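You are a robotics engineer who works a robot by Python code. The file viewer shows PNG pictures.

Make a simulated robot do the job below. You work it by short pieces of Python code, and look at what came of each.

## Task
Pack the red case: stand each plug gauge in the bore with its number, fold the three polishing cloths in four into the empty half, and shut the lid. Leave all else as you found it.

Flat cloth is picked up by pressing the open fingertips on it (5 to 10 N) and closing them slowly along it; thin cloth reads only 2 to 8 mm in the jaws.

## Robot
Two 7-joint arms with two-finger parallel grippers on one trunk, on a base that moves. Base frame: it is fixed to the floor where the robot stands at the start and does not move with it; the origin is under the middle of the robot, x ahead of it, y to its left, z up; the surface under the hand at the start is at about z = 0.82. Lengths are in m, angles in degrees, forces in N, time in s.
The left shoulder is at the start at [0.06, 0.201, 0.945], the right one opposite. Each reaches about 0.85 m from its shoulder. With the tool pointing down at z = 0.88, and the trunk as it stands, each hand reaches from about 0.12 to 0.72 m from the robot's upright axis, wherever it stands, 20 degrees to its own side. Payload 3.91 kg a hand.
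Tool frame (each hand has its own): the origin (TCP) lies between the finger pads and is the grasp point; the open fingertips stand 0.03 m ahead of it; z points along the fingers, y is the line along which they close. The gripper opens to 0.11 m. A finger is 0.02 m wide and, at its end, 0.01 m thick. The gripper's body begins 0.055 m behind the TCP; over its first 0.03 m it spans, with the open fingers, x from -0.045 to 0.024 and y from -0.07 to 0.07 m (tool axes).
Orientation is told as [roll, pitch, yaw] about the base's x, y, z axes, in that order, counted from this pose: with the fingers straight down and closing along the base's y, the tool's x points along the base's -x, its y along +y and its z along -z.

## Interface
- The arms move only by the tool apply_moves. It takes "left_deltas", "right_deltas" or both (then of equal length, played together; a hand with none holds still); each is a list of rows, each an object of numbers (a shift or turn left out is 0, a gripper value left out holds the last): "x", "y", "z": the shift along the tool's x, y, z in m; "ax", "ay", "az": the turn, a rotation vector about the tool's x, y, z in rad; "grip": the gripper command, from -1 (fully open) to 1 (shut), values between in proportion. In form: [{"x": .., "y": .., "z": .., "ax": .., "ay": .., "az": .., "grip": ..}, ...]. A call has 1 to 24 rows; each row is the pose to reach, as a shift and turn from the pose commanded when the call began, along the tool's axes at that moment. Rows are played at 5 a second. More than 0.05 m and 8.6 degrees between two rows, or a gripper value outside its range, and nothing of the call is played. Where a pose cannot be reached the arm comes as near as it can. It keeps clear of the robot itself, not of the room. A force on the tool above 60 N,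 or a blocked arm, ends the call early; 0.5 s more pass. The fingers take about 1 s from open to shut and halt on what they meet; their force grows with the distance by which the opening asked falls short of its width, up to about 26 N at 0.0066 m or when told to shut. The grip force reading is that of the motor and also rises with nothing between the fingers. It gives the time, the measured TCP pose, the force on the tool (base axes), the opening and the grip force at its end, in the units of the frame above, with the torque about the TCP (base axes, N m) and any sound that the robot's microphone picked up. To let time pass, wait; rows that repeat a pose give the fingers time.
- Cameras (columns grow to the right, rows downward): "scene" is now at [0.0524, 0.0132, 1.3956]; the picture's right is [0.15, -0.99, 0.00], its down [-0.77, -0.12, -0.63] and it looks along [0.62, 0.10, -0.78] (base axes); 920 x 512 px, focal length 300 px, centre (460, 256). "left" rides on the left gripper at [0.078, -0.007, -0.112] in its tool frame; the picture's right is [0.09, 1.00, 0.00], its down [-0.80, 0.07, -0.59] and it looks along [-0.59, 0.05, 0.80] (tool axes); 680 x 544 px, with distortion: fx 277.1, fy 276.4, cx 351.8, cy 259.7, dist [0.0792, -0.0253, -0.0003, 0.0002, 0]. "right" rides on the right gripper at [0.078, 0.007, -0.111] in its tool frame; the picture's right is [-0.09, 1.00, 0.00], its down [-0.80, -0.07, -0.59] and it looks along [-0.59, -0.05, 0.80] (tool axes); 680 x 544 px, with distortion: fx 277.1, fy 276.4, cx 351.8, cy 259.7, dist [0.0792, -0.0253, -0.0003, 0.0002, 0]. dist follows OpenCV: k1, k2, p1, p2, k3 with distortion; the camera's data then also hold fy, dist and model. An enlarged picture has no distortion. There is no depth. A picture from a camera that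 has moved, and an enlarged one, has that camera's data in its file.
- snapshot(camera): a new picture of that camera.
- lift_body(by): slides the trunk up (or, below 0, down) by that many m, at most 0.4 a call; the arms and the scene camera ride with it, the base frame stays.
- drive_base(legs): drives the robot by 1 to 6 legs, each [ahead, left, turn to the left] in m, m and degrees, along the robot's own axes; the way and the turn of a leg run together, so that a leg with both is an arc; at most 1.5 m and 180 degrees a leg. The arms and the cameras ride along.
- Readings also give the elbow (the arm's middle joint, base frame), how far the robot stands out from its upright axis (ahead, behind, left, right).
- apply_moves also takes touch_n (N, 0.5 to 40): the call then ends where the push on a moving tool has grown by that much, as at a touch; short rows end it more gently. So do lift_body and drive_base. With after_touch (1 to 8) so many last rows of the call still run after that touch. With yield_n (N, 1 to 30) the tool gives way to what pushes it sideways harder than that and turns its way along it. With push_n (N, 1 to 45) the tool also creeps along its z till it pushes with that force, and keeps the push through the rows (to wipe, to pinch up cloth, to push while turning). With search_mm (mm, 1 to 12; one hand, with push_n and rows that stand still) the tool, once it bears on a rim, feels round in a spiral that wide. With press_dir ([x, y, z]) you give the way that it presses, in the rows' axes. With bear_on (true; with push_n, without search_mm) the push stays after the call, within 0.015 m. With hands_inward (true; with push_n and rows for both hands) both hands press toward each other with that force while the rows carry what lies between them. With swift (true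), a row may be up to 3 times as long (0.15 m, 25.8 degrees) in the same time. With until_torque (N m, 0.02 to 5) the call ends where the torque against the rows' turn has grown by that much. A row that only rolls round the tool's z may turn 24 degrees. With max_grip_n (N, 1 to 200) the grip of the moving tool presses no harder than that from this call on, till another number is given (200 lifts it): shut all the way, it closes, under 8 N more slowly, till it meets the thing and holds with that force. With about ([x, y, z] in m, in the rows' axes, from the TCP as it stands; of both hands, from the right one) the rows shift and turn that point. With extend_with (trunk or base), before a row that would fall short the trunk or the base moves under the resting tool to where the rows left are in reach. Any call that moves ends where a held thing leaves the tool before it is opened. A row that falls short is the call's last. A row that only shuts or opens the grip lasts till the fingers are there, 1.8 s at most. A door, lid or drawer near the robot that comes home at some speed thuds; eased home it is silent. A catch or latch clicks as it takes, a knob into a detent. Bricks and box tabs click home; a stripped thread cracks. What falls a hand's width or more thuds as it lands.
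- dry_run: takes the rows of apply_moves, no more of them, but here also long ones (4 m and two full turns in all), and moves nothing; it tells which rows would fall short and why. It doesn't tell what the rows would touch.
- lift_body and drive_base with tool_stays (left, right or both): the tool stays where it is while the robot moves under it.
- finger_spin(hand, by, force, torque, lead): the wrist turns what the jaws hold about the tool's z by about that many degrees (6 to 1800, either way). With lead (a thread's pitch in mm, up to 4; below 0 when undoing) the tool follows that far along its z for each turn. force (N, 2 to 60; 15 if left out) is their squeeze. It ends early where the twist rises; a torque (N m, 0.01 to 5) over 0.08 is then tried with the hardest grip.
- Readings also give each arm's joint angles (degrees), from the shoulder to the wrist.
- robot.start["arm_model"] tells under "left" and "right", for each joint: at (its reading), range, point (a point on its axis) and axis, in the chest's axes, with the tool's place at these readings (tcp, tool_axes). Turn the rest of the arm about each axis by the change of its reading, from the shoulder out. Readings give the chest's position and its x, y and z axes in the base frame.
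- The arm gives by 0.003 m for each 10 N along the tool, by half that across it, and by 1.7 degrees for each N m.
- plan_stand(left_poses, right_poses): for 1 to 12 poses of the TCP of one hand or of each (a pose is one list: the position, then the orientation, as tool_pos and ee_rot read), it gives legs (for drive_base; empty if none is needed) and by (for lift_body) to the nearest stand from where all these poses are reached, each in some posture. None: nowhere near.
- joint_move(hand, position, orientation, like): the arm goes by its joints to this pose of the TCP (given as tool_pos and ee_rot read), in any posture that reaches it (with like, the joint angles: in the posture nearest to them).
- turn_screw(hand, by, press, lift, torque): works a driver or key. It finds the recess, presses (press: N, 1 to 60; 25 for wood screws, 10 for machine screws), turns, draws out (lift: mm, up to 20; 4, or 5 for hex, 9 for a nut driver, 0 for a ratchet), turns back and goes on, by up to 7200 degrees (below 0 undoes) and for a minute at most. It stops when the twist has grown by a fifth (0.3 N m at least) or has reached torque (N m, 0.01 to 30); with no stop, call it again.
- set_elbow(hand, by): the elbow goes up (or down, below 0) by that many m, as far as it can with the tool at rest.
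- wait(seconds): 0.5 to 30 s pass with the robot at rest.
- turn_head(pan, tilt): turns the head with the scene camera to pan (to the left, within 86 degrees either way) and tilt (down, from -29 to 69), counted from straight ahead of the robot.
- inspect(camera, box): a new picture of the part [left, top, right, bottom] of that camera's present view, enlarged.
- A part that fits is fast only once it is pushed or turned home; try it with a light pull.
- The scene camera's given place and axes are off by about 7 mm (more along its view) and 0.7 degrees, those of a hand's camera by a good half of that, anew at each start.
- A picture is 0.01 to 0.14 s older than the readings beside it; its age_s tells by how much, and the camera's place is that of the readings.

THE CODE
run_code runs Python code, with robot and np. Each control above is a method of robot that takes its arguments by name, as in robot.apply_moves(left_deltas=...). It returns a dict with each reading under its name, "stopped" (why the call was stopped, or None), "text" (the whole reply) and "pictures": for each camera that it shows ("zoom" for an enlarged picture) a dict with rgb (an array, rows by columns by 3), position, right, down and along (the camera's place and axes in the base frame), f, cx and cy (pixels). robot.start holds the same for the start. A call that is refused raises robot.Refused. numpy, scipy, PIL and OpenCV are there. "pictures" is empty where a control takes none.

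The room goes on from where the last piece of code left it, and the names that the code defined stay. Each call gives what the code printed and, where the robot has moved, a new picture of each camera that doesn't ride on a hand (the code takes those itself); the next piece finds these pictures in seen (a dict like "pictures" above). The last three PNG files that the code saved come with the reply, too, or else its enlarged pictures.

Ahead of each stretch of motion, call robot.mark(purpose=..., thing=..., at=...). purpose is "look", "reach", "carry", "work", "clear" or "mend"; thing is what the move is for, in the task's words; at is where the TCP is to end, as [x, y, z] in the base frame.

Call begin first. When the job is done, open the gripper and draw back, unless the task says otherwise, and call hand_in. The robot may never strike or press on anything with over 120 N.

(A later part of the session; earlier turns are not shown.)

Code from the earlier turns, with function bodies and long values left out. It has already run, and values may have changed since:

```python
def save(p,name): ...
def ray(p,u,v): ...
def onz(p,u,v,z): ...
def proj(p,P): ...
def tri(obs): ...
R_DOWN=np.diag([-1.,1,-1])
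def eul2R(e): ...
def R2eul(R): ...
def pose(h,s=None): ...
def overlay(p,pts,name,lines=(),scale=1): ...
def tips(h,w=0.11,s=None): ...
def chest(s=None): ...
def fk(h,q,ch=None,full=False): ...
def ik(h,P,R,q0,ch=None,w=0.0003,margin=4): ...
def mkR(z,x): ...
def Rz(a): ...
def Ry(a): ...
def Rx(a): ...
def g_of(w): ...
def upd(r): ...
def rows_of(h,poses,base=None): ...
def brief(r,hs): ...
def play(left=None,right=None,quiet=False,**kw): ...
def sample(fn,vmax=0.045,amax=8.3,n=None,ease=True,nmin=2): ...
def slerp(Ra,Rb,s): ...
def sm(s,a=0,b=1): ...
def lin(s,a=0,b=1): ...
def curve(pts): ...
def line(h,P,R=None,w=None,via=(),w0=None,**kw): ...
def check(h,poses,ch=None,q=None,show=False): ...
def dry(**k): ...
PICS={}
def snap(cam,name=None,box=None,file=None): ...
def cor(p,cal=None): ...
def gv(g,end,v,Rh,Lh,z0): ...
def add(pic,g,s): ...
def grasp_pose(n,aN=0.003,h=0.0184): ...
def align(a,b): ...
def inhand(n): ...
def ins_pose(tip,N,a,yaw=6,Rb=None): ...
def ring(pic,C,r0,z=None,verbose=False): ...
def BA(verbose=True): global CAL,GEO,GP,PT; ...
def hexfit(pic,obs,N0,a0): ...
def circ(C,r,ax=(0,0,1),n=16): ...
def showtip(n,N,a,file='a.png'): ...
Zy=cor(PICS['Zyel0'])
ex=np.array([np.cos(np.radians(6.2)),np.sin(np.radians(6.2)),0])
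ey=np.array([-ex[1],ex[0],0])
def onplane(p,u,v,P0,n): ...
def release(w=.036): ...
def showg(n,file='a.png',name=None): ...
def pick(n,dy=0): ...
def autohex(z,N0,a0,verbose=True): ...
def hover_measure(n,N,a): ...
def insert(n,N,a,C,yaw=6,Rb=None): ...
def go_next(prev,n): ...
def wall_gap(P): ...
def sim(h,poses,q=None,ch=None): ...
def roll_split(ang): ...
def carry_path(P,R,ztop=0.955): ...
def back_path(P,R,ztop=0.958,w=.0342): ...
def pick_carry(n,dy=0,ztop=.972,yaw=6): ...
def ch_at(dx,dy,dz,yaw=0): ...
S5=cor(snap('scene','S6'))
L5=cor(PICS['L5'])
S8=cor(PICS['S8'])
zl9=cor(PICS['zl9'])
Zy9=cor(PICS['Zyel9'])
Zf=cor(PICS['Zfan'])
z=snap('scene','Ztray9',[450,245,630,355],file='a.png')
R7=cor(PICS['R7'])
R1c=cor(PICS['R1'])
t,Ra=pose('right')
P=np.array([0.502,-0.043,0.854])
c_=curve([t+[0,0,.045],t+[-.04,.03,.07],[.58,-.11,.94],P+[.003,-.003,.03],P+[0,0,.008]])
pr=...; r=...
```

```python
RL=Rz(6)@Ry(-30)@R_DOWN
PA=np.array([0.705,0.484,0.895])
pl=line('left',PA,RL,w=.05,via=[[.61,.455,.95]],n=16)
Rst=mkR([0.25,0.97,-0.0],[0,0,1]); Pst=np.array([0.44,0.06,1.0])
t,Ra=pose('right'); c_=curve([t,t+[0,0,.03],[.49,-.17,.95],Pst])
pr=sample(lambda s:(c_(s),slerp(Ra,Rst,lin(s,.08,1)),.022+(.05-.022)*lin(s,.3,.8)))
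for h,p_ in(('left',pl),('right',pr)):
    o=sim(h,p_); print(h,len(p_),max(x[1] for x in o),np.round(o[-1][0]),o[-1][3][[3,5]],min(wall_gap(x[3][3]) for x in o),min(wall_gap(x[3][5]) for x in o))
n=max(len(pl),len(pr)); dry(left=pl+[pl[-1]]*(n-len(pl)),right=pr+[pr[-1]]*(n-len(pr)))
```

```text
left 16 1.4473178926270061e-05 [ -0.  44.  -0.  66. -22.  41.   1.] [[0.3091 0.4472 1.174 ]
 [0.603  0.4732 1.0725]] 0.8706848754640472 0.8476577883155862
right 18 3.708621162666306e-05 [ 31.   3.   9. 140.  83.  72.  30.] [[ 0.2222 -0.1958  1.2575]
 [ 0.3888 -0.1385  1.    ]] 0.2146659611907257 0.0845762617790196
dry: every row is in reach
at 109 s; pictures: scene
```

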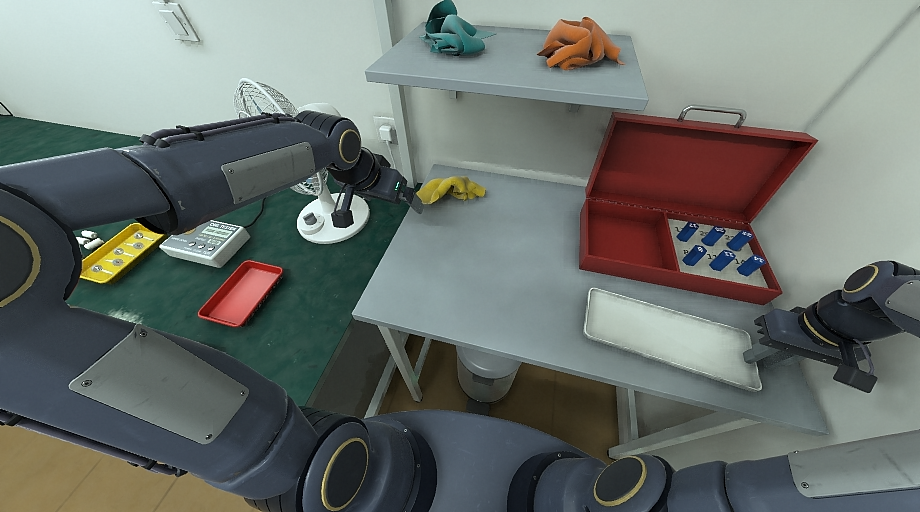

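```python
z=snap('scene','Zfan9',[220,60,400,260],file='b.png')
print('cage top',tri([(S5,128,82),(S8,245,79)]))
for d in(.2,.25,.3,.35): o,dd=ray(L5,624,270); print(o+dd*d)
print('fan base',tri([(S5,232,221),(S8,313,218)]))
pr=sample(lambda s:(c_(s),slerp(Ra,Rst,lin(s,.22,1)),.022+(.05-.022)*lin(s,.3,.8)))
o=sim('right',pr); print(len(pr),min(wall_gap(x[3][5]) for x in o))
```

```text
cage top (array([0.5981, 0.7834, 1.1374]), [array([-0.3,  0.1]), array([ 0.2, -0.1])])
[0.5262 0.5774 0.9897]
[0.5577 0.6133 0.9751]
[0.5892 0.6493 0.9605]
[0.6207 0.6853 0.9458]
fan base (array([0.5606, 0.7542, 0.7866]), [array([ 0.7, -0.5]), array([-0.8,  0.4])])
19 0.09803285889530561
at 109 s; pictures: b.png
```

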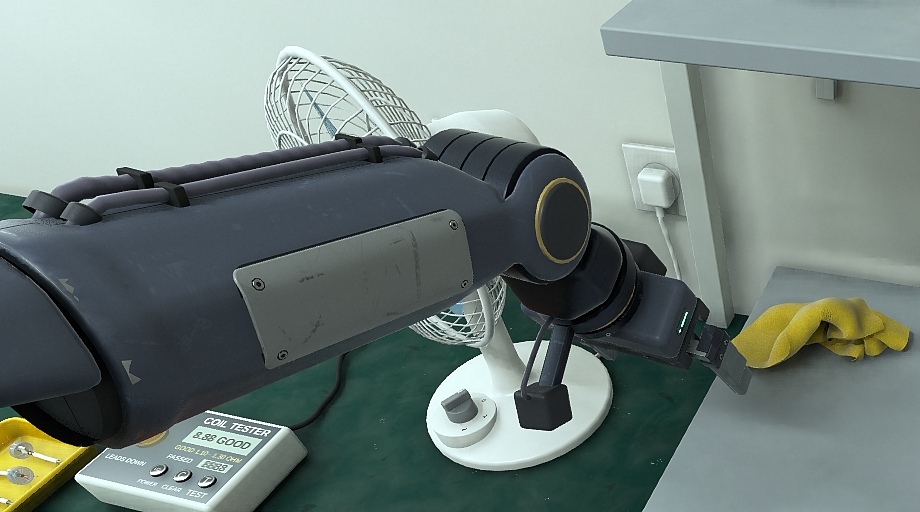

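```python
robot.mark(purpose='reach',thing='yellow polishing cloth',at=[0.725,0.487,0.85])
r=play(left=pl,right=pr)
snap('left','zl10',[240,130,480,322],file='a.png'); snap('scene','Zyel10',[395,160,505,222],file='b.png'); snap('right','R10',file='c.png')
```

```text
t=114.3 stop=None
  left p=[0.7048, 0.4856, 0.8944] e=[0.1, -30.1, 5.8] F=[0.1, -0.3, -0.1] w=0.0500 gf=0.0 q=[0, 43, -1, 67, -22, 41, 1]
  right p=[0.4401, 0.0601, 1.0011] e=[-165.2, 90.0, 90.3] F=[-2.1, 1.8, -2.9] w=0.0496 gf=0.1 q=[29, 3, 7, 140, 83, 73, 30]
  left joints allow a turn about the tool's z of: [190.0, -210.0] | right joints allow a turn about the tool's z of: [140.0, -200.0]
at 114 s; pictures: scene, a.png, b.png, c.png
```

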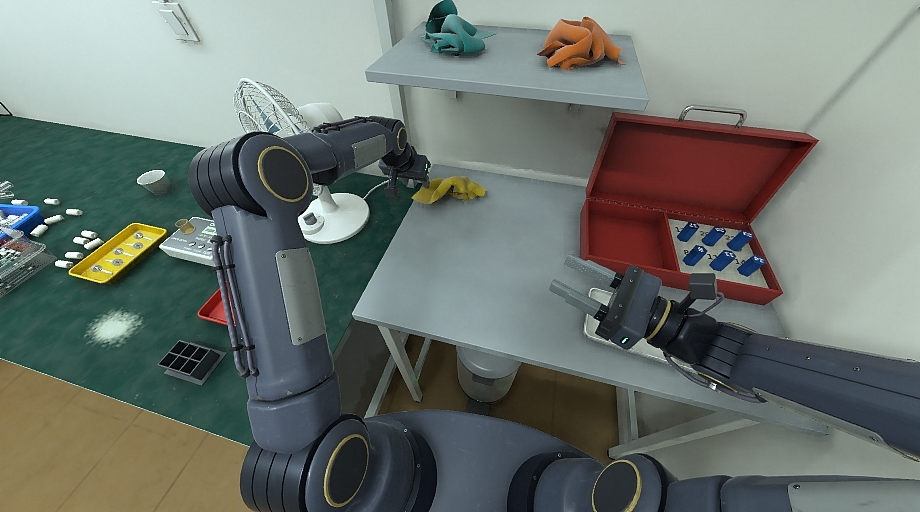

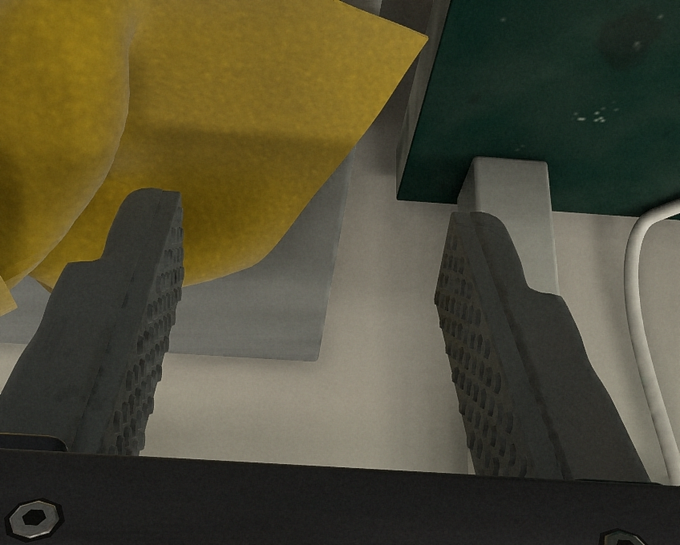

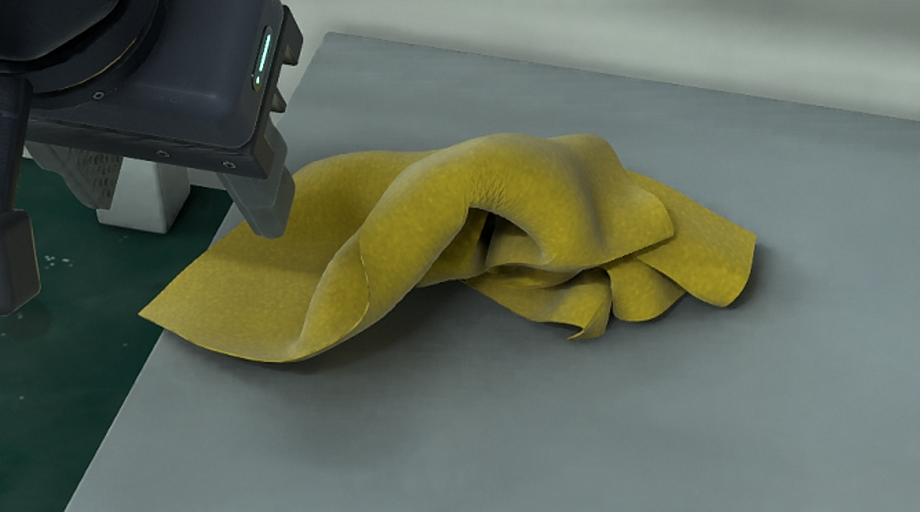

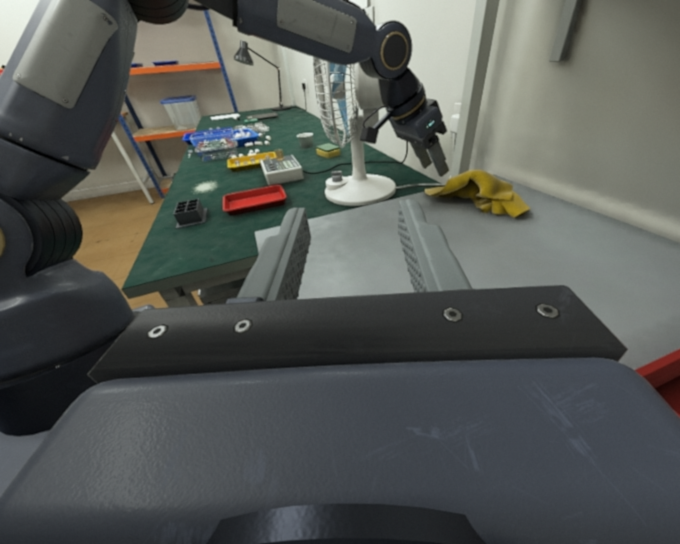

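```python
zl10=cor(PICS['zl10']); Zy10=cor(PICS['Zyel10'])
snap('right','zr10',[410,140,540,244],file='a.png')
print(tri([(zl9,613,188),(zl10,428,38),(Zy10,138,314),(Zf,753,325)]))
snap('left','zl10b',[200,80,440,272],file='b.png')
```

```text
(array([0.7178, 0.5106, 0.8108]), [array([ 1.5, -1.4]), array([-0.7,  1.5]), array([ 9.4, -1.7]), array([-2.6,  0.6])])
at 114 s; pictures: a.png, b.png
```

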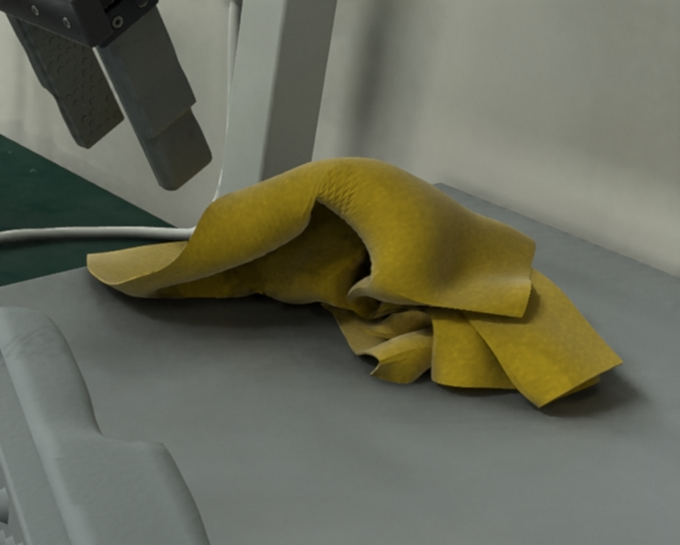

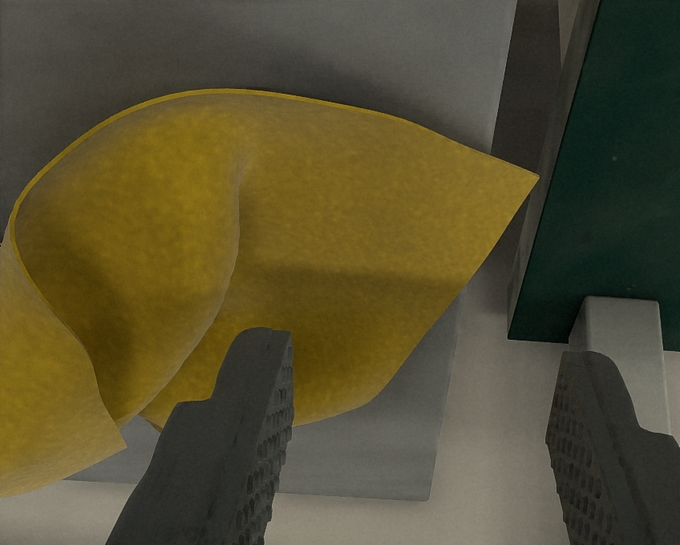

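```python
zr10=cor(PICS['zr10']); zb=cor(PICS['zl10b'])
print(tri([(zl9,613,188),(zb,539,177),(zr10,87,255)]))
print('2nd',tri([(zl9,355,366),(zb,126,446)]))
print('back edge kink',tri([(zl9,503,328),(zb,370,402)]))
print('front',tri([(zl9,440,170),(zb,215,89)]))
def epi(p,u,v,p2,ds):
    o,d=ray(p,u,v); return [(round(s,3),np.round(o+d*s,3).tolist(),np.round(proj(p2,o+d*s)).tolist()) for s in ds]
for uv in[(539,177),(400,118),(215,89),(370,402),(126,446)]:
    o,d=ray(zb,*uv); P0=onz(zb,*uv,.82); s0=np.linalg.norm(P0-o); print(uv,epi(zb,*uv,zr10,[s0+.01,s0,s0-.01,s0-.02,s0-.04]))
```

```text
(array([0.7111, 0.5086, 0.8167]), [array([0.6, 0.9]), array([-0.2, -2.6]), array([ 0.4, -0.4])])
2nd (array([0.7575, 0.4248, 0.8685]), [array([0.3, 3.5]), array([-0.2, -5.2])])
back edge kink (array([0.7983, 0.4826, 0.8254]), [array([-0.9,  2.2]), array([ 1.4, -2.7])])
front (array([0.686 , 0.4462, 0.8354]), [array([-4.9,  4.3]), array([ 9.5, -7.5])])
(539, 177) [(np.float64(0.194), [0.715, 0.51, 0.813], [94.0, 260.0]), (np.float64(0.184), [0.709, 0.508, 0.82], [84.0, 249.0]), (np.float64(0.174), [0.702, 0.506, 0.827], [73.0, 237.0]), (np.float64(0.164), [0.696, 0.503, 0.834], [62.0, 226.0]), (np.float64(0.144), [0.682, 0.499, 0.849], [39.0, 201.0])]
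(400, 118) [(np.float64(0.184), [0.707, 0.477, 0.812], [111.0, 292.0]), (np.float64(0.174), [0.7, 0.477, 0.82], [98.0, 278.0]), (np.float64(0.164), [0.694, 0.476, 0.828], [86.0, 264.0]), (np.float64(0.154), [0.687, 0.476, 0.835], [73.0, 250.0]), (np.float64(0.134), [0.674, 0.475, 0.85], [46.0, 220.0])]
(215, 89) [(np.float64(0.186), [0.708, 0.44, 0.813], [156.0, 327.0]), (np.float64(0.176), [0.701, 0.441, 0.82], [141.0, 311.0]), (np.float64(0.166), [0.695, 0.443, 0.827], [126.0, 294.0]), (np.float64(0.156), [0.688, 0.444, 0.835], [111.0, 278.0]), (np.float64(0.136), [0.675, 0.447, 0.85], [79.0, 244.0])]
(370, 402) [(np.float64(0.268), [0.818, 0.484, 0.815], [341.0, 237.0]), (np.float64(0.258), [0.809, 0.483, 0.82], [326.0, 229.0]), (np.float64(0.248), [0.801, 0.482, 0.825], [311.0, 222.0]), (np.float64(0.238), [0.792, 0.482, 0.83], [295.0, 214.0]), (np.float64(0.218), [0.775, 0.481, 0.84], [263.0, 198.0])]
(126, 446) [(np.float64(0.322), [0.87, 0.397, 0.816], [593.0, 287.0]), (np.float64(0.312), [0.861, 0.399, 0.82], [572.0, 279.0]), (np.float64(0.302), [0.853, 0.401, 0.824], [551.0, 271.0]), (np.float64(0.292), [0.844, 0.404, 0.828], [530.0, 262.0]), (np.float64(0.272), [0.826, 0.408, 0.837], [487.0, 245.0])]
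at 114 s; pictures: none, as the robot has not moved
```

```python
def tipdrop(R,w=0.0):
    """height of the TCP over the lowest fingertip corner"""
    return -min((R@[x,sy*(w/2+y),.03])[2] for x in(-.0095,.0095) for sy in(-1,1) for y in(0,.007))
def pinch(h,w0,n=7,push=6,pre=3,wend=0.0,shift=None):
    t,R=pose(h); pd=(R.T@[0,0,-1.]).tolist(); shift=np.zeros(3) if shift is None else np.array(shift)
    rows=[(t,R,w0)]*pre+[(t+shift*(i+1)/n,R,w0+(wend-w0)*(i+1)/n) for i in range(n)]+[(t+shift,R,wend)]
    return play(**{h:rows},push_n=push,press_dir=pd)
RL=Rz(6)@Ry(-20)@R_DOWN
P=np.array([0.724,0.485,0.8215+tipdrop(RL)])
robot.mark(purpose='reach',thing='yellow polishing cloth',at=P.tolist())
r=play(left=line('left',P+[0,0,.004],RL,w=.036,via=[P+[-.003,0,.02]],n=5))
snap('left',None,[240,130,480,322],file='a.png')
robot.mark(purpose='work',thing='yellow polishing cloth',at=P.tolist())
r=pinch('left',.036)
snap('left',None,[240,130,480,322],file='b.png'); snap('right',None,[410,140,540,244],file='c.png')
```

```text
t=115.6 stop=None
  left p=[0.7237, 0.4847, 0.8569] e=[0.0, -19.8, 6.2] F=[0.5, 0.2, 0.0] w=0.0368 gf=0.1 q=[0, 54, 0, 51, -20, 56, -1]
  left joints allow a turn about the tool's z of: [180.0, -190.0]
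t=119.8 stop=None
  left p=[0.7243, 0.4846, 0.8529] e=[0.1, -20.2, 6.4] F=[0.3, -1.2, 7.2] w=0.0020 gf=26.4 q=[0, 55, -1, 51, -20, 55, 0]
  left joints allow a turn about the tool's z of: [180.0, -190.0]
at 120 s; pictures: scene, a.png, b.png, c.png
```

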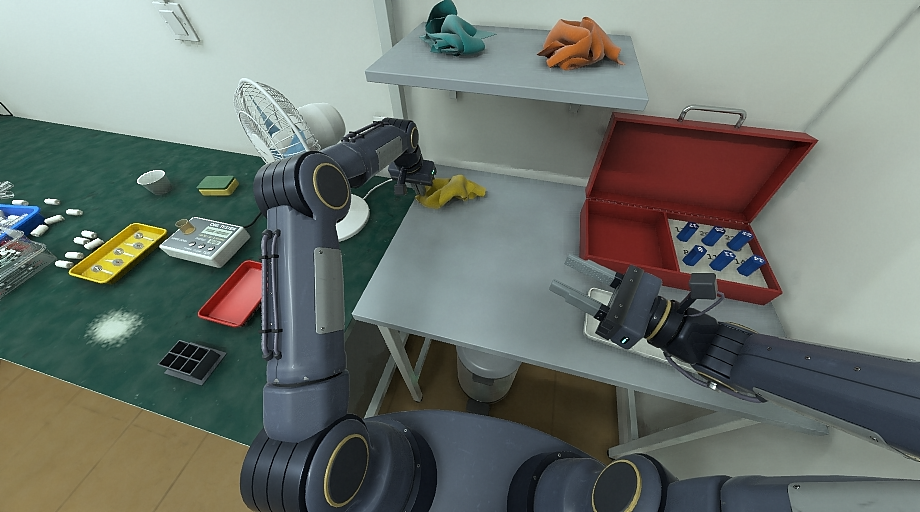

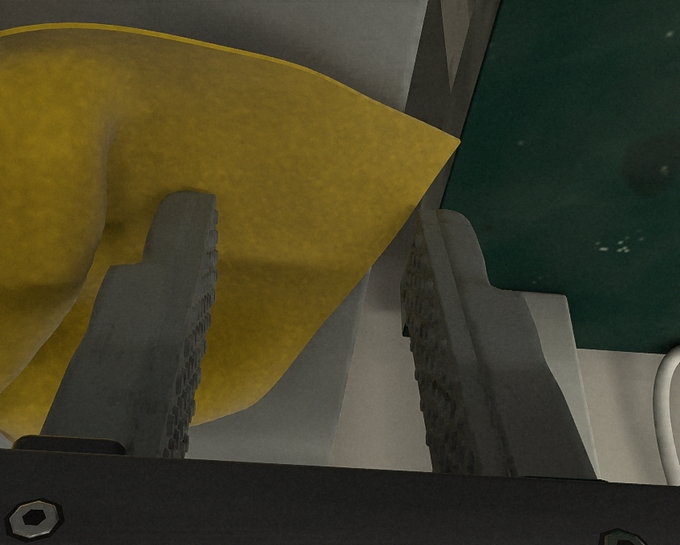

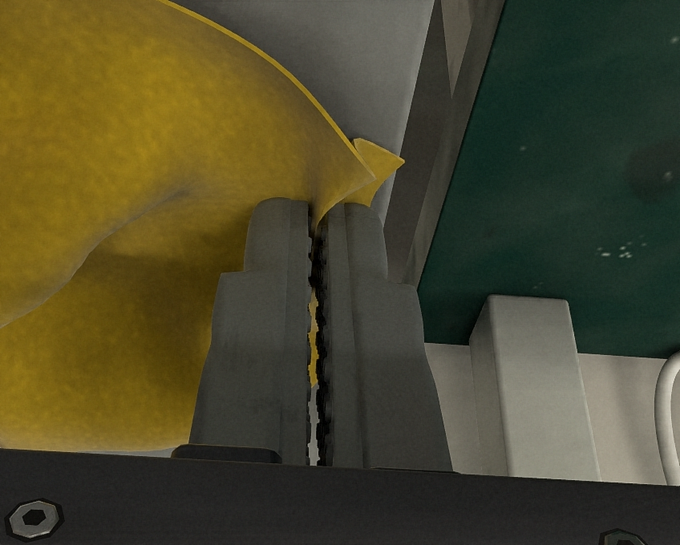

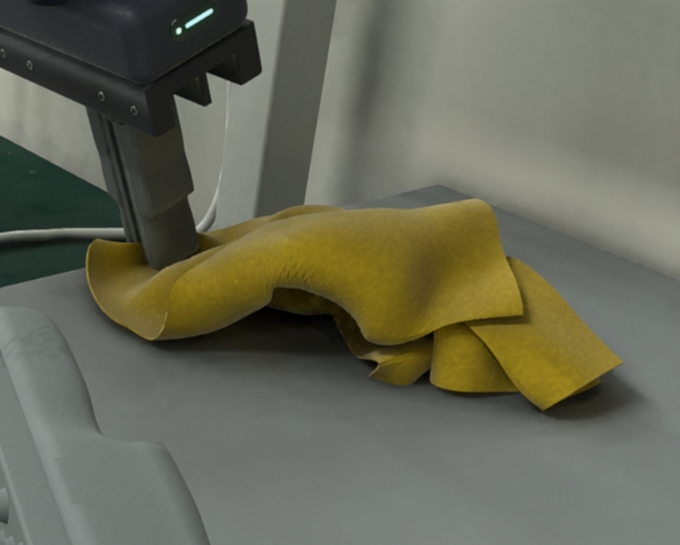

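```python
def shelf_gap(P):
    """distance of a point from the shelf board"""
    d=np.array(P)-[0.332,0.455,0]; u=d@ex; v=-(d@ey)
    return np.linalg.norm([max(.275-u,0),max(-.01-v,v-.45,0),max(1.165-P[2],P[2]-1.192,0)])
def handpts(t,R):
    return [t+R@np.array(p) for p in [(x,y,z) for x in(-.045,.024) for y in(-.07,.07) for z in(-.055,-.12)]+[(.1,0,-.11),(0,0,.03)]]
def audit(h,poses,q=None,ch=None):
    o=sim(h,poses,q,ch); g1=min(shelf_gap(x[3][5]*s+x[3][3]*(1-s)) for x in o for s in(1,.8,.6,.3))-.055
    g2=min(shelf_gap(p) for p_ in poses for p in handpts(np.array(p_[0]),p_[1]))
    zmin=min(min(p[2] for p in handpts(np.array(p_[0]),p_[1])[:-1]) for p_ in poses)
    qs=np.array([x[0] for x in o]); st=np.abs(np.diff(qs,axis=0)).max() if len(qs)>1 else 0
    print(h,'n',len(poses),'err %.4f %.1f'%(max(x[1] for x in o),max(x[2] for x in o)),'shelf arm %.3f hand %.3f'%(g1,g2),'body z %.3f'%zmin,'step %.0f'%st,'end q',np.round(o[-1][0]),'elbow',np.round(o[-1][3][3],2),'wrist',np.round(o[-1][3][5],2))
    return o
t,Ra=pose('left'); PH=np.array([0.47,0.27,1.25]); RH=Rz(-45)@Ry(-55)@R_DOWN
c_=curve([t,t+[-.015,-.006,.03],[.58,.41,.96],[.50,.33,1.08],PH])
pl=sample(lambda s:(c_(s),slerp(Ra,RH,lin(s,.05,1))),vmax=.032); audit('left',pl)
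robot.mark(purpose='carry',thing='yellow polishing cloth',at=PH.tolist())
r=play(left=pl)
snap('right','R11',file='a.png'); snap('left','L11',file='b.png')
```

```text
left n 19 err 0.0000 0.0 shelf arm 0.015 hand 0.085 body z 0.913 step 9 end q [ -3.  -2.  22.  80.  15.  65. -39.] elbow [0.06 0.43 1.26] wrist [0.35 0.39 1.37]
t=124.5 stop=None
  left p=[0.4705, 0.2733, 1.2488] e=[-0.7, -54.8, -44.9] F=[0.3, -0.3, 0.0] w=0.0020 gf=25.7 q=[-2, -2, 23, 80, 15, 66, -40]
  left joints allow a turn about the tool's z of: [130.0, -210.0]
at 125 s; pictures: scene, a.png, b.png
```

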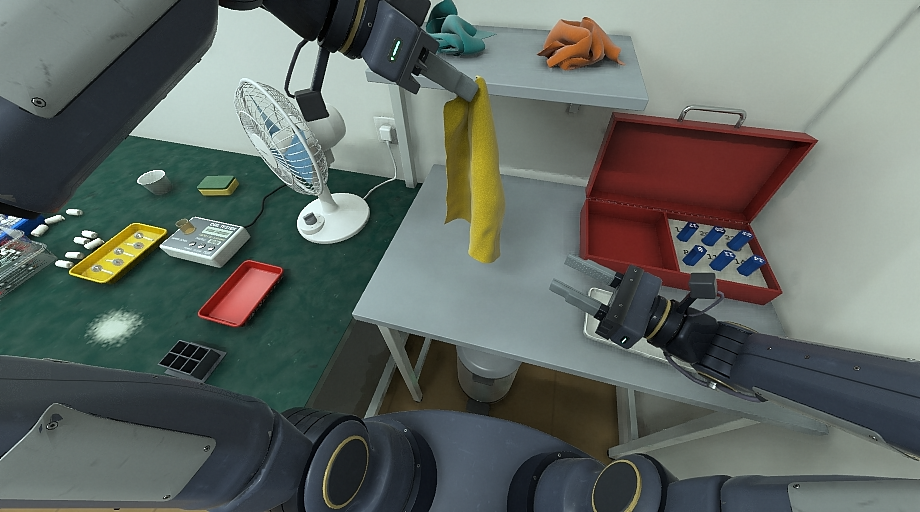

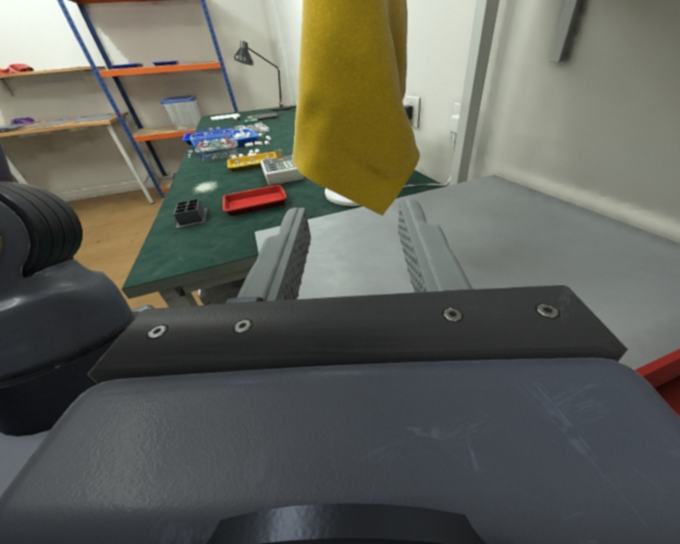

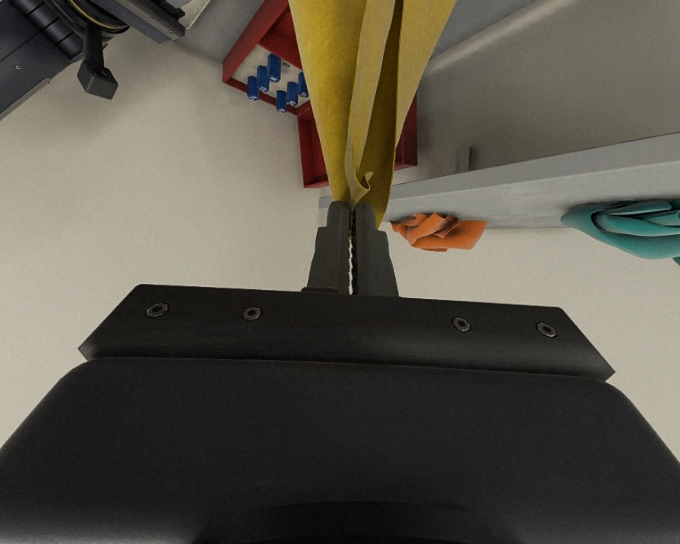

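```python
snap('scene','Zh1',[385,170,565,270],file='a.png'); snap('scene','Zh1b',[385,70,565,170],file='b.png'); snap('right','zrh1',[240,0,500,220],file='c.png')
```

```text
at 127 s; pictures: a.png, b.png, c.png
```

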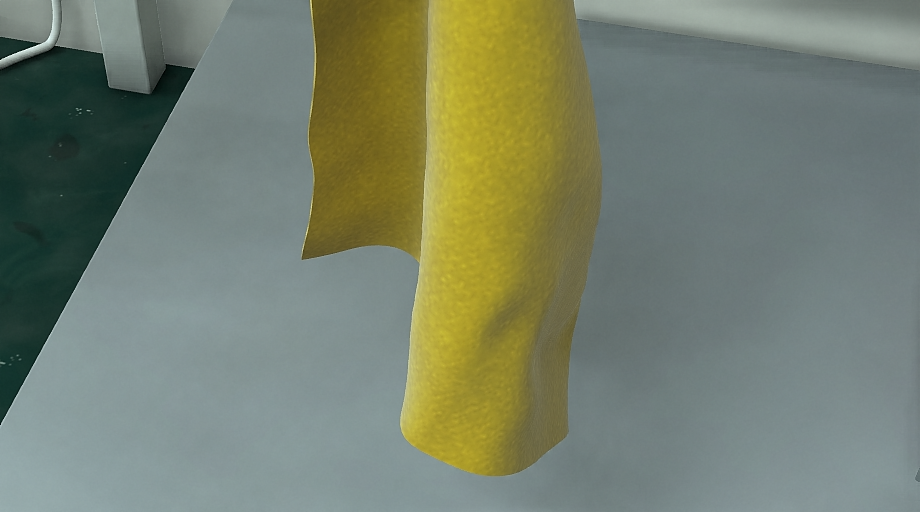

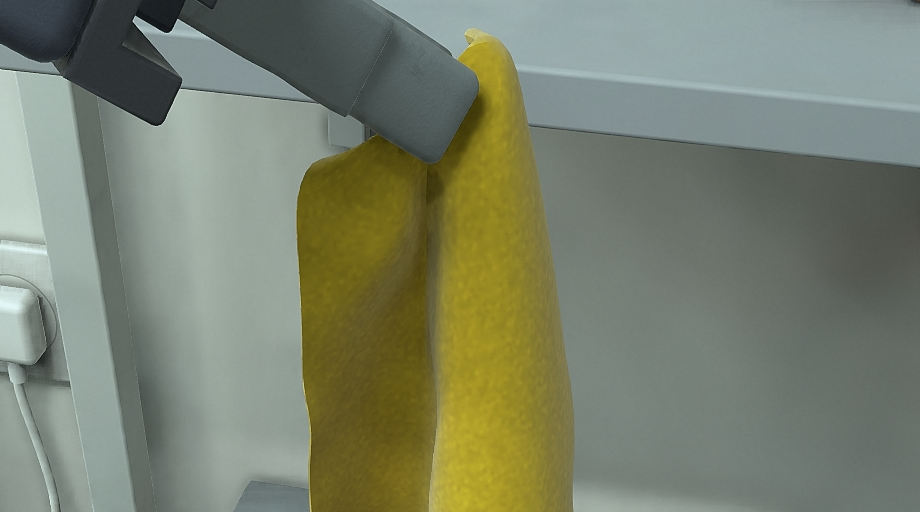

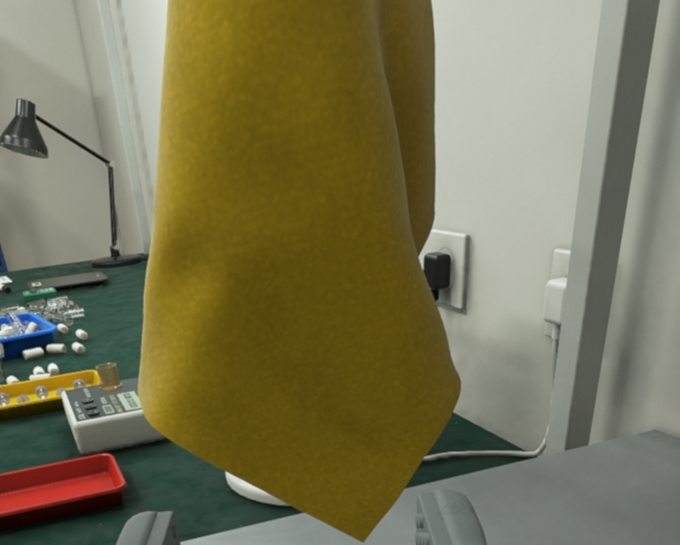

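```python
Zh1=cor(PICS['Zh1']); zrh1=cor(PICS['zrh1'])
t,R_=pose('left'); tipL=t+R_@[0,0,.028]; print('pinch',tipL)
Cc,e=tri([(Zh1,568,435),(zrh1,364,541)]); print('C',Cc,e,np.linalg.norm(Cc-tipL))
print('front low',tri([(Zh1,490,476),(zrh1,150,425)]))
o,d=ray(Zh1,302,259)
for s in np.arange(.44,.66,.03): Bq=o+d*s; print(np.round(Bq,3),round(np.linalg.norm(Bq-tipL),3),np.round(proj(zrh1,Bq)))
snap('left','zlh1',[250,0,480,230],file='a.png')
```

```text
pinch [0.4865 0.2569 1.2327]
C [0.4987 0.2008 0.9352] [array([ 0.4, -1.9]), array([-1.3,  1.4])] 0.302915398053745
front low (array([0.4249, 0.2106, 0.9933]), [array([-0.1,  2.1]), array([ 1.1, -1.4])])
[0.416 0.268 1.08 ] 0.168 [ 61. 128.]
[0.436 0.278 1.059] 0.182 [129. 192.]
[0.455 0.287 1.038] 0.199 [186. 246.]
[0.474 0.296 1.017] 0.219 [235. 292.]
[0.493 0.305 0.996] 0.242 [277. 332.]
[0.513 0.315 0.975] 0.265 [315. 367.]
[0.532 0.324 0.954] 0.29 [347. 398.]
[0.551 0.333 0.933] 0.316 [376. 426.]
at 127 s; pictures: a.png
```

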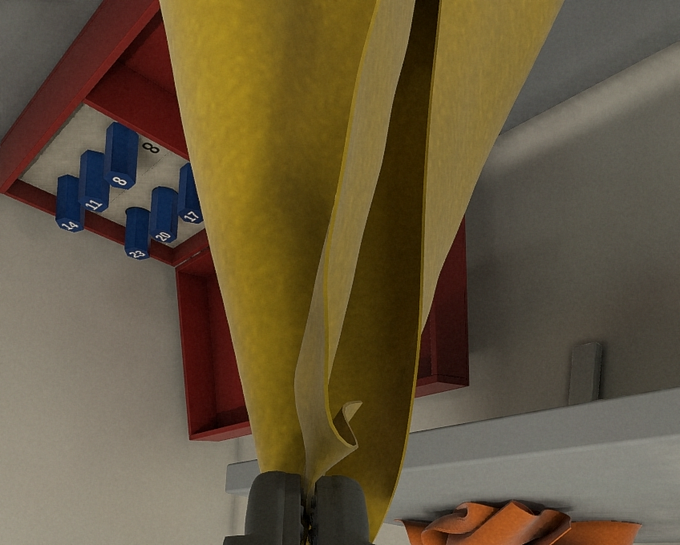

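```python
def holdR(tilt,cam):
    """tool tilted forward (table frame) by tilt, closing in the vertical plane; cam=+1 camera on the left, -1 on the right"""
    z=ex*np.sin(np.radians(tilt))+np.array([0,0,-np.cos(np.radians(tilt))]); return mkR(z,ey*cam)
def T(u,v,z): return np.array([0.332,0.455,z])+ex*u-ey*v
def uv(P):
    d=np.array(P)-[0.332,0.455,0]; return np.array([d@ex,-(d@ey),P[2]])
t,Ra=pose('left'); RH=holdR(35,-1); tip1=np.array([0.47,0.32,1.16]); tip0=t+Ra@[0,0,.028]
def f(s):
    R=slerp(Ra,RH,s); return (tip0+(tip1-tip0)*sm(s)-R@[0,0,.028],R)
pl=sample(f,amax=7.5); audit('left',pl); dry(left=pl)
robot.mark(purpose='work',thing='yellow polishing cloth',at=pl[-1][0].tolist())
r=play(left=pl)
```

```text
left n 19 err 0.0001 0.0 shelf arm 0.262 hand 0.145 body z 1.176 step 9 end q [ 50. -11.  78.  87. -19.  71. 110.] elbow [0.04 0.37 1.27] wrist [0.34 0.31 1.35]
dry: every row is in reach
t=131.3 stop=None
  left p=[0.4541, 0.3179, 1.1825] e=[-35.0, 0.3, 96.4] F=[0.6, 0.1, -0.4] w=0.0020 gf=26.8 q=[50, -12, 77, 87, -18, 71, 109]
  left joints allow a turn about the tool's z of: [290.0, -90.0]
at 131 s; pictures: scene
```

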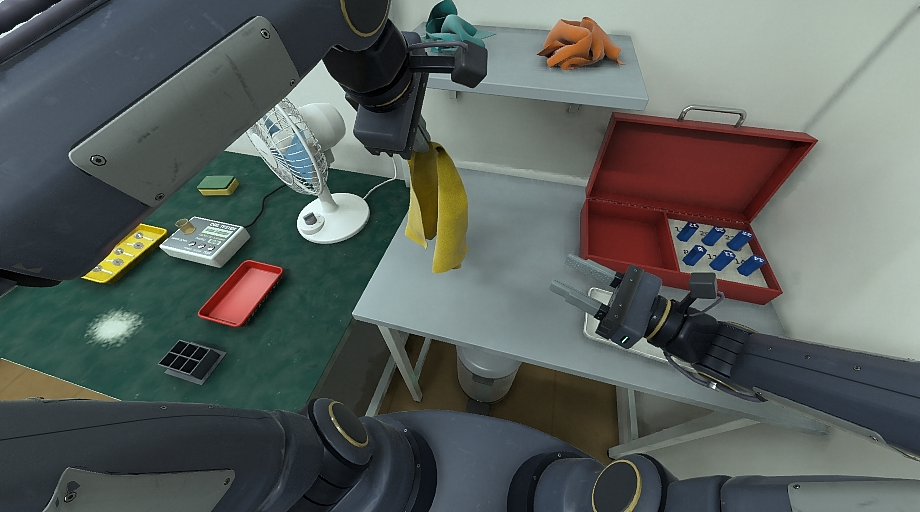

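```python
snap('scene','Zh2',[370,190,550,290],file='a.png'); snap('left','Lh2',file='b.png'); snap('right','zrh2',[200,40,460,260],file='c.png')
```

```text
at 134 s; pictures: a.png, b.png, c.png
```

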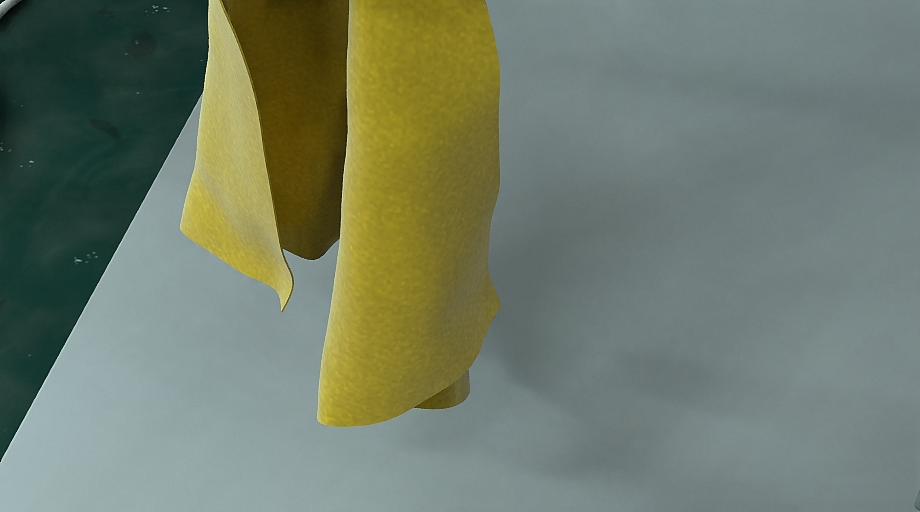

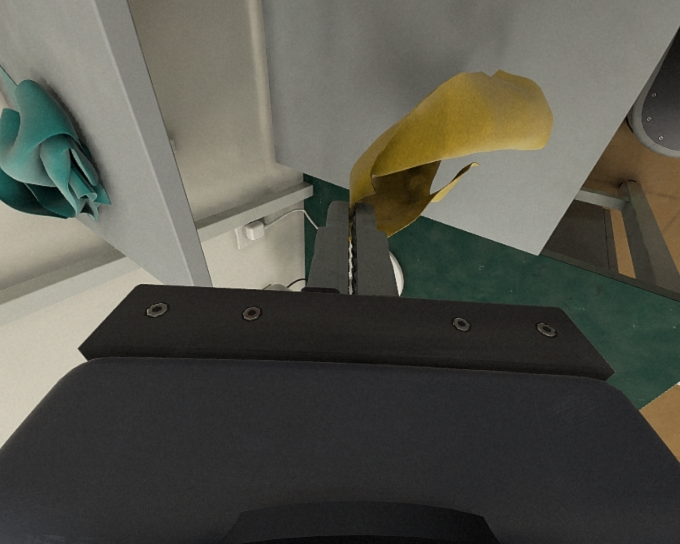

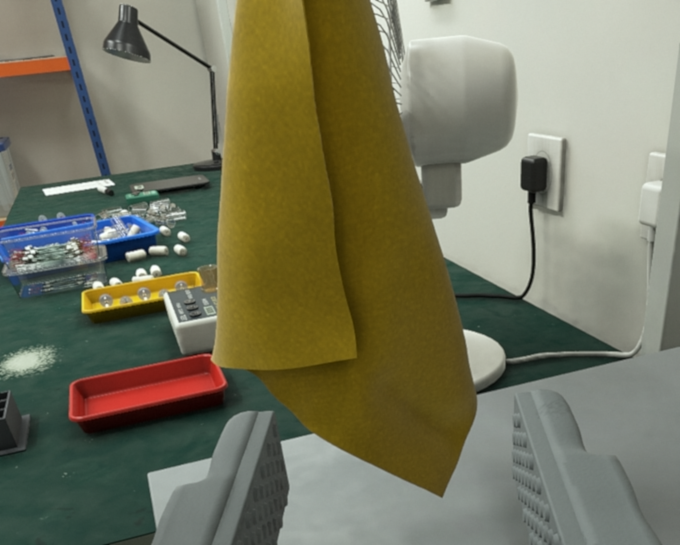

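```python
snap('left','zlh2',[335,50,575,242],file='a.png')
Zh2=cor(PICS['Zh2']); zrh2=cor(PICS['zrh2']); Lh2=cor(PICS['Lh2'])
t,R_=pose('left'); tipL=t+R_@[0,0,.028]; print('pinch',tipL)
for nm,o in dict(D=[(Zh2,282,311),(Lh2,478,165)],D2=[(Zh2,180,229),(Lh2,432,202)],B=[(Zh2,500,304),(zrh2,356,358)],Bfold=[(Zh2,322,424),(zrh2,213,361)],C=[(Zh2,469,395),(zrh2,444,496)]).items():
    P,e=tri(o); print(nm,P,e,np.linalg.norm(P-tipL))
```

```text
pinch [0.4701 0.3196 1.1596]
D [0.4509 0.3284 0.946 ] [array([1.7, 0.5]), array([-0.2,  0.7])] 0.2146386250055643
D2 [0.4839 0.391  0.9339] [array([0.6, 0.3]), array([-0. ,  0.2])] 0.23704965484049217
B [0.4688 0.2491 0.9607] [array([-0.9,  5.4]), array([ 2.8, -3.5])] 0.21094567595251282
Bfold [0.4048 0.2913 0.9533] [array([ 0. , -1.7]), array([-0.9,  1. ])] 0.21816605996647068
C [0.5072 0.2747 0.8579] [array([  1.7, -13.8]), array([-7.4,  8. ])] 0.3071912038699554
at 134 s; pictures: a.png
```

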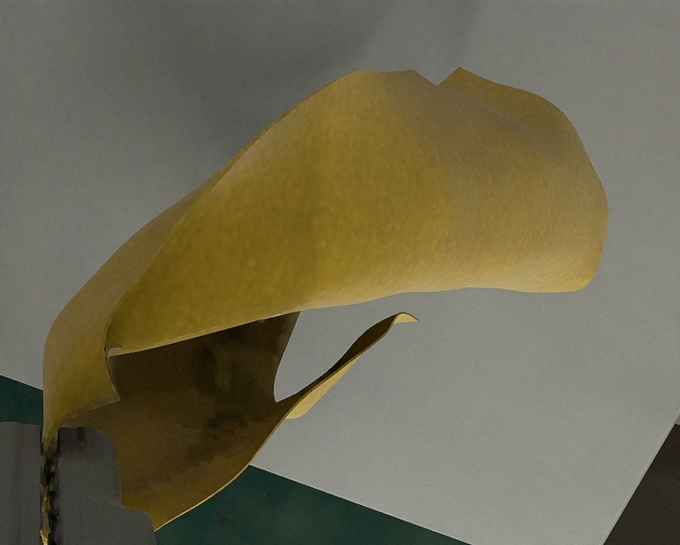

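```python
zlh2=cor(PICS['zlh2'])
print('B',tri([(Zh2,500,304),(zrh2,356,358),(zlh2,460,67)]))
print('C?',tri([(zrh2,444,496),(zlh2,415,70)]),tri([(zrh2,444,496),(zlh2,365,70)]))
def show_epi(p,u,v,p2,ds,name,pts=[]):
    o,d=ray(p,u,v); overlay(p2,[o+d*s for s in ds]+list(pts),name)
for uv_ in[(313,433),(444,496),(477,410),(280,369)]:
    o,d=ray(zrh2,*uv_); print(uv_,[(np.round(o+d*s,3).tolist(),np.round(proj(Zh2,o+d*s)).tolist()) for s in np.arange(.32,.46,.02)])
Bp=np.array([0.469,0.249,0.961])
for az in(110,120,130,140):
    z=np.array([np.cos(np.radians(az)),np.sin(np.radians(az)),0]); R=mkR(z,[0,0,1]); P=Bp-z*.008+[0,0,.014]
    print(az,end=' '); audit('right',line('right',P,R,via=[P-z*.06]))
```

```text
B (array([0.4688, 0.2497, 0.9605]), [array([-2.5,  5.3]), array([ 2.8, -3.4]), array([ 0.2, -2.2])])
C? (array([0.5048, 0.2582, 0.8727]), [array([-3.9,  1.3]), array([-5. , -2.2])]) (array([0.5153, 0.2634, 0.8711]), [array([12. , -4.8]), array([15.8,  5.9])])
(313, 433) [([0.442, 0.237, 0.934], [505.0, 418.0]), ([0.444, 0.255, 0.925], [461.0, 415.0]), ([0.445, 0.273, 0.916], [418.0, 412.0]), ([0.447, 0.29, 0.907], [377.0, 410.0]), ([0.448, 0.308, 0.898], [338.0, 407.0]), ([0.45, 0.326, 0.89], [301.0, 404.0]), ([0.451, 0.344, 0.881], [264.0, 402.0]), ([0.453, 0.362, 0.872], [230.0, 400.0])]
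(444, 496) [([0.493, 0.211, 0.904], [610.0, 383.0]), ([0.498, 0.227, 0.894], [573.0, 379.0]), ([0.503, 0.243, 0.883], [538.0, 375.0]), ([0.507, 0.259, 0.872], [504.0, 371.0]), ([0.512, 0.276, 0.861], [472.0, 367.0]), ([0.517, 0.292, 0.851], [442.0, 364.0]), ([0.521, 0.308, 0.84], [413.0, 361.0]), ([0.526, 0.324, 0.829], [385.0, 358.0])]
(477, 410) [([0.514, 0.223, 0.937], [601.0, 284.0]), ([0.52, 0.24, 0.928], [563.0, 276.0]), ([0.526, 0.257, 0.919], [527.0, 268.0]), ([0.532, 0.274, 0.911], [493.0, 261.0]), ([0.538, 0.291, 0.902], [460.0, 254.0]), ([0.544, 0.308, 0.894], [428.0, 248.0]), ([0.55, 0.325, 0.885], [398.0, 241.0]), ([0.556, 0.342, 0.876], [369.0, 235.0])]
(280, 369) [([0.434, 0.249, 0.96], [465.0, 382.0]), ([0.435, 0.268, 0.953], [417.0, 378.0]), ([0.436, 0.286, 0.946], [371.0, 373.0]), ([0.437, 0.305, 0.939], [326.0, 369.0]), ([0.438, 0.324, 0.932], [284.0, 365.0]), ([0.439, 0.342, 0.925], [242.0, 360.0]), ([0.439, 0.361, 0.917], [203.0, 357.0]), ([0.44, 0.38, 0.91], [164.0, 353.0])]
110 right n 6 err 0.0000 0.0 shelf arm 0.150 hand 0.159 body z 0.930 step 9 end q [  5.  39.  17. 108.  72.  65.  42.] elbow [ 0.41 -0.14  1.19] wrist [0.54 0.05 0.97]
120 right n 7 err 0.0000 0.0 shelf arm 0.129 hand 0.141 body z 0.930 step 9 end q [ 3. 43. 16. 99. 63. 74. 49.] elbow [ 0.42 -0.12  1.17] wrist [0.58 0.06 0.97]
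130 right n 8 err 0.0000 0.0 shelf arm 0.111 hand 0.123 body z 0.930 step 9 end q [ 1. 47. 16. 91. 56. 82. 54.] elbow [ 0.44 -0.11  1.16] wrist [0.61 0.09 0.97]
140 right n 9 err 0.0000 0.0 shelf arm 0.099 hand 0.108 body z 0.930 step 10 end q [-1. 52. 16. 82. 50. 92. 58.] elbow [ 0.46 -0.08  1.14] wrist [0.63 0.11 0.97]
at 134 s; pictures: none, as the robot has not moved
```

```python
az=143; zd=np.array([np.cos(np.radians(az)),np.sin(np.radians(az)),0]); nd=np.array([zd[1],-zd[0],0]); RB=mkR(zd,[0,0,1])
Bp=np.array([0.469,0.2497,0.9605])
PB=Bp-zd*.010+[0,0,.013]-nd*.006
pr=line('right',PB-zd*.04,RB,w=.03,via=[PB-zd*.075+[0,-.015,.005]]); audit('right',pr)
robot.mark(purpose='reach',thing='yellow polishing cloth',at=PB.tolist())
r=play(right=pr)
snap('right','zrh3',[230,110,490,318],file='a.png'); snap('scene','Zh3',[400,200,540,280],file='b.png'); snap('left','zlh3',[380,10,580,170],file='c.png')
```

```text
right n 10 err 0.0000 0.0 shelf arm 0.093 hand 0.098 body z 0.928 step 9 end q [  1.  55.  15.  75.  47. 100.  60.] elbow [ 0.47 -0.09  1.13] wrist [0.67 0.09 0.97]
t=136.3 stop=None
  right p=[0.5059, 0.2145, 0.974] e=[77.8, 90.0, 40.9] F=[-1.8, 1.0, -4.3] w=0.0295 gf=0.0 q=[3, 55, 19, 75, 45, 98, 61]
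  right joints allow a turn about the tool's z of: [120.0, -300.0]
at 136 s; pictures: scene, a.png, b.png, c.png
```

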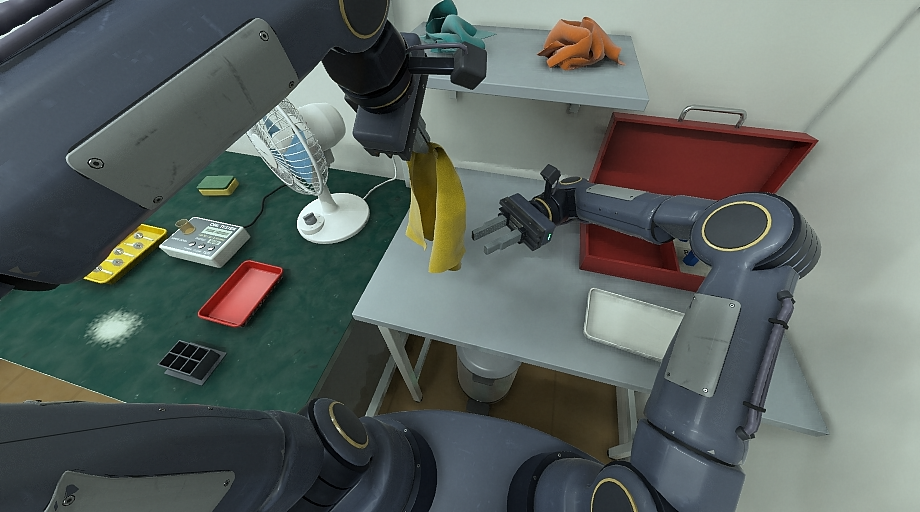

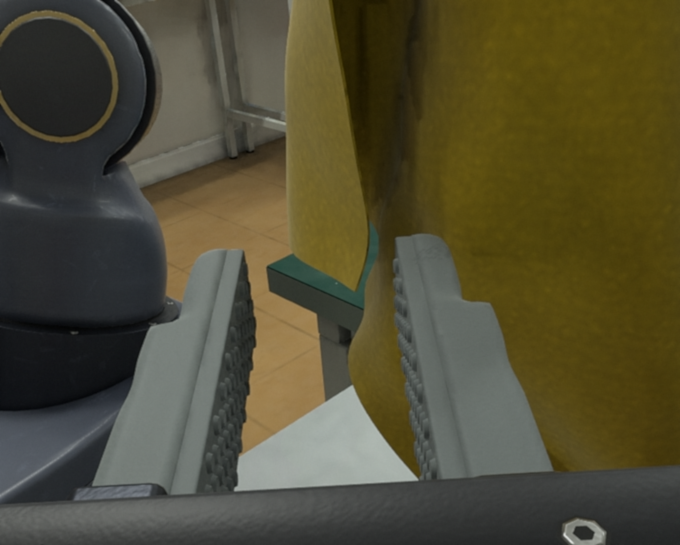

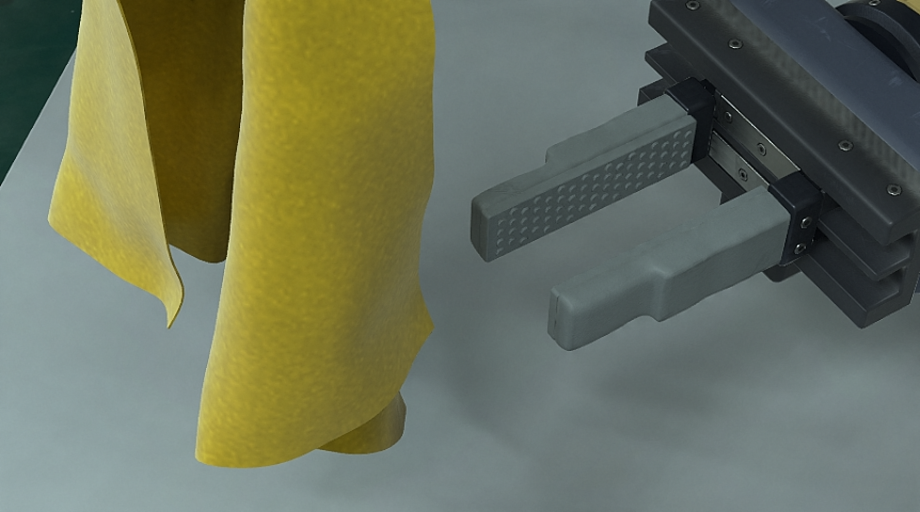

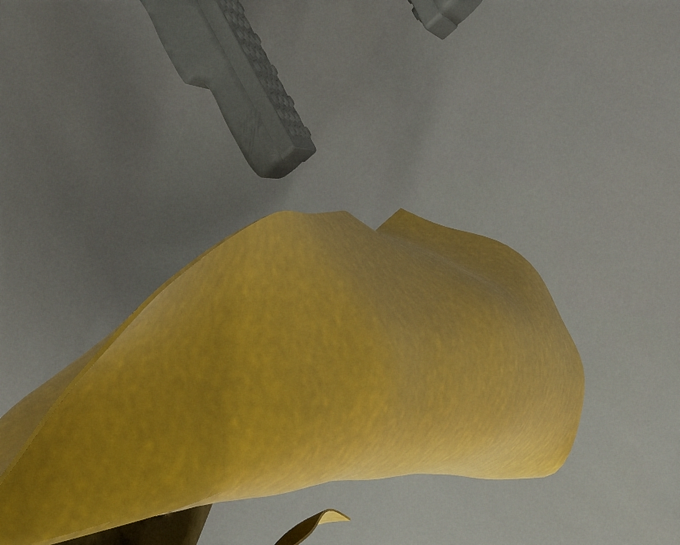

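```python
Bp,e=tri([(cor(PICS['zrh3']),355,291),(cor(PICS['Zh3']),434,327),(cor(PICS['zlh3']),401,208)]); print(Bp,e)
PB=Bp-zd*.010+[0,0,.013]-nd*.004
r=play(right=line('right',PB,RB,n=4))
snap('right',None,[230,110,490,318],file='a.png'); snap('scene',None,[400,200,540,280],file='b.png')
```

```text
[0.4688 0.2514 0.9589] [array([-0.1, -0.3]), array([3.7, 0.5]), array([-1. ,  4.9])]
t=137.8 stop=None
  right p=[0.4743, 0.2428, 0.9718] e=[98.2, 90.0, 61.0] F=[-2.0, 0.8, -4.0] w=0.0295 gf=0.1 q=[0, 54, 20, 81, 46, 92, 59]
  right joints allow a turn about the tool's z of: [120.0, -300.0]
at 138 s; pictures: scene, a.png, b.png
```

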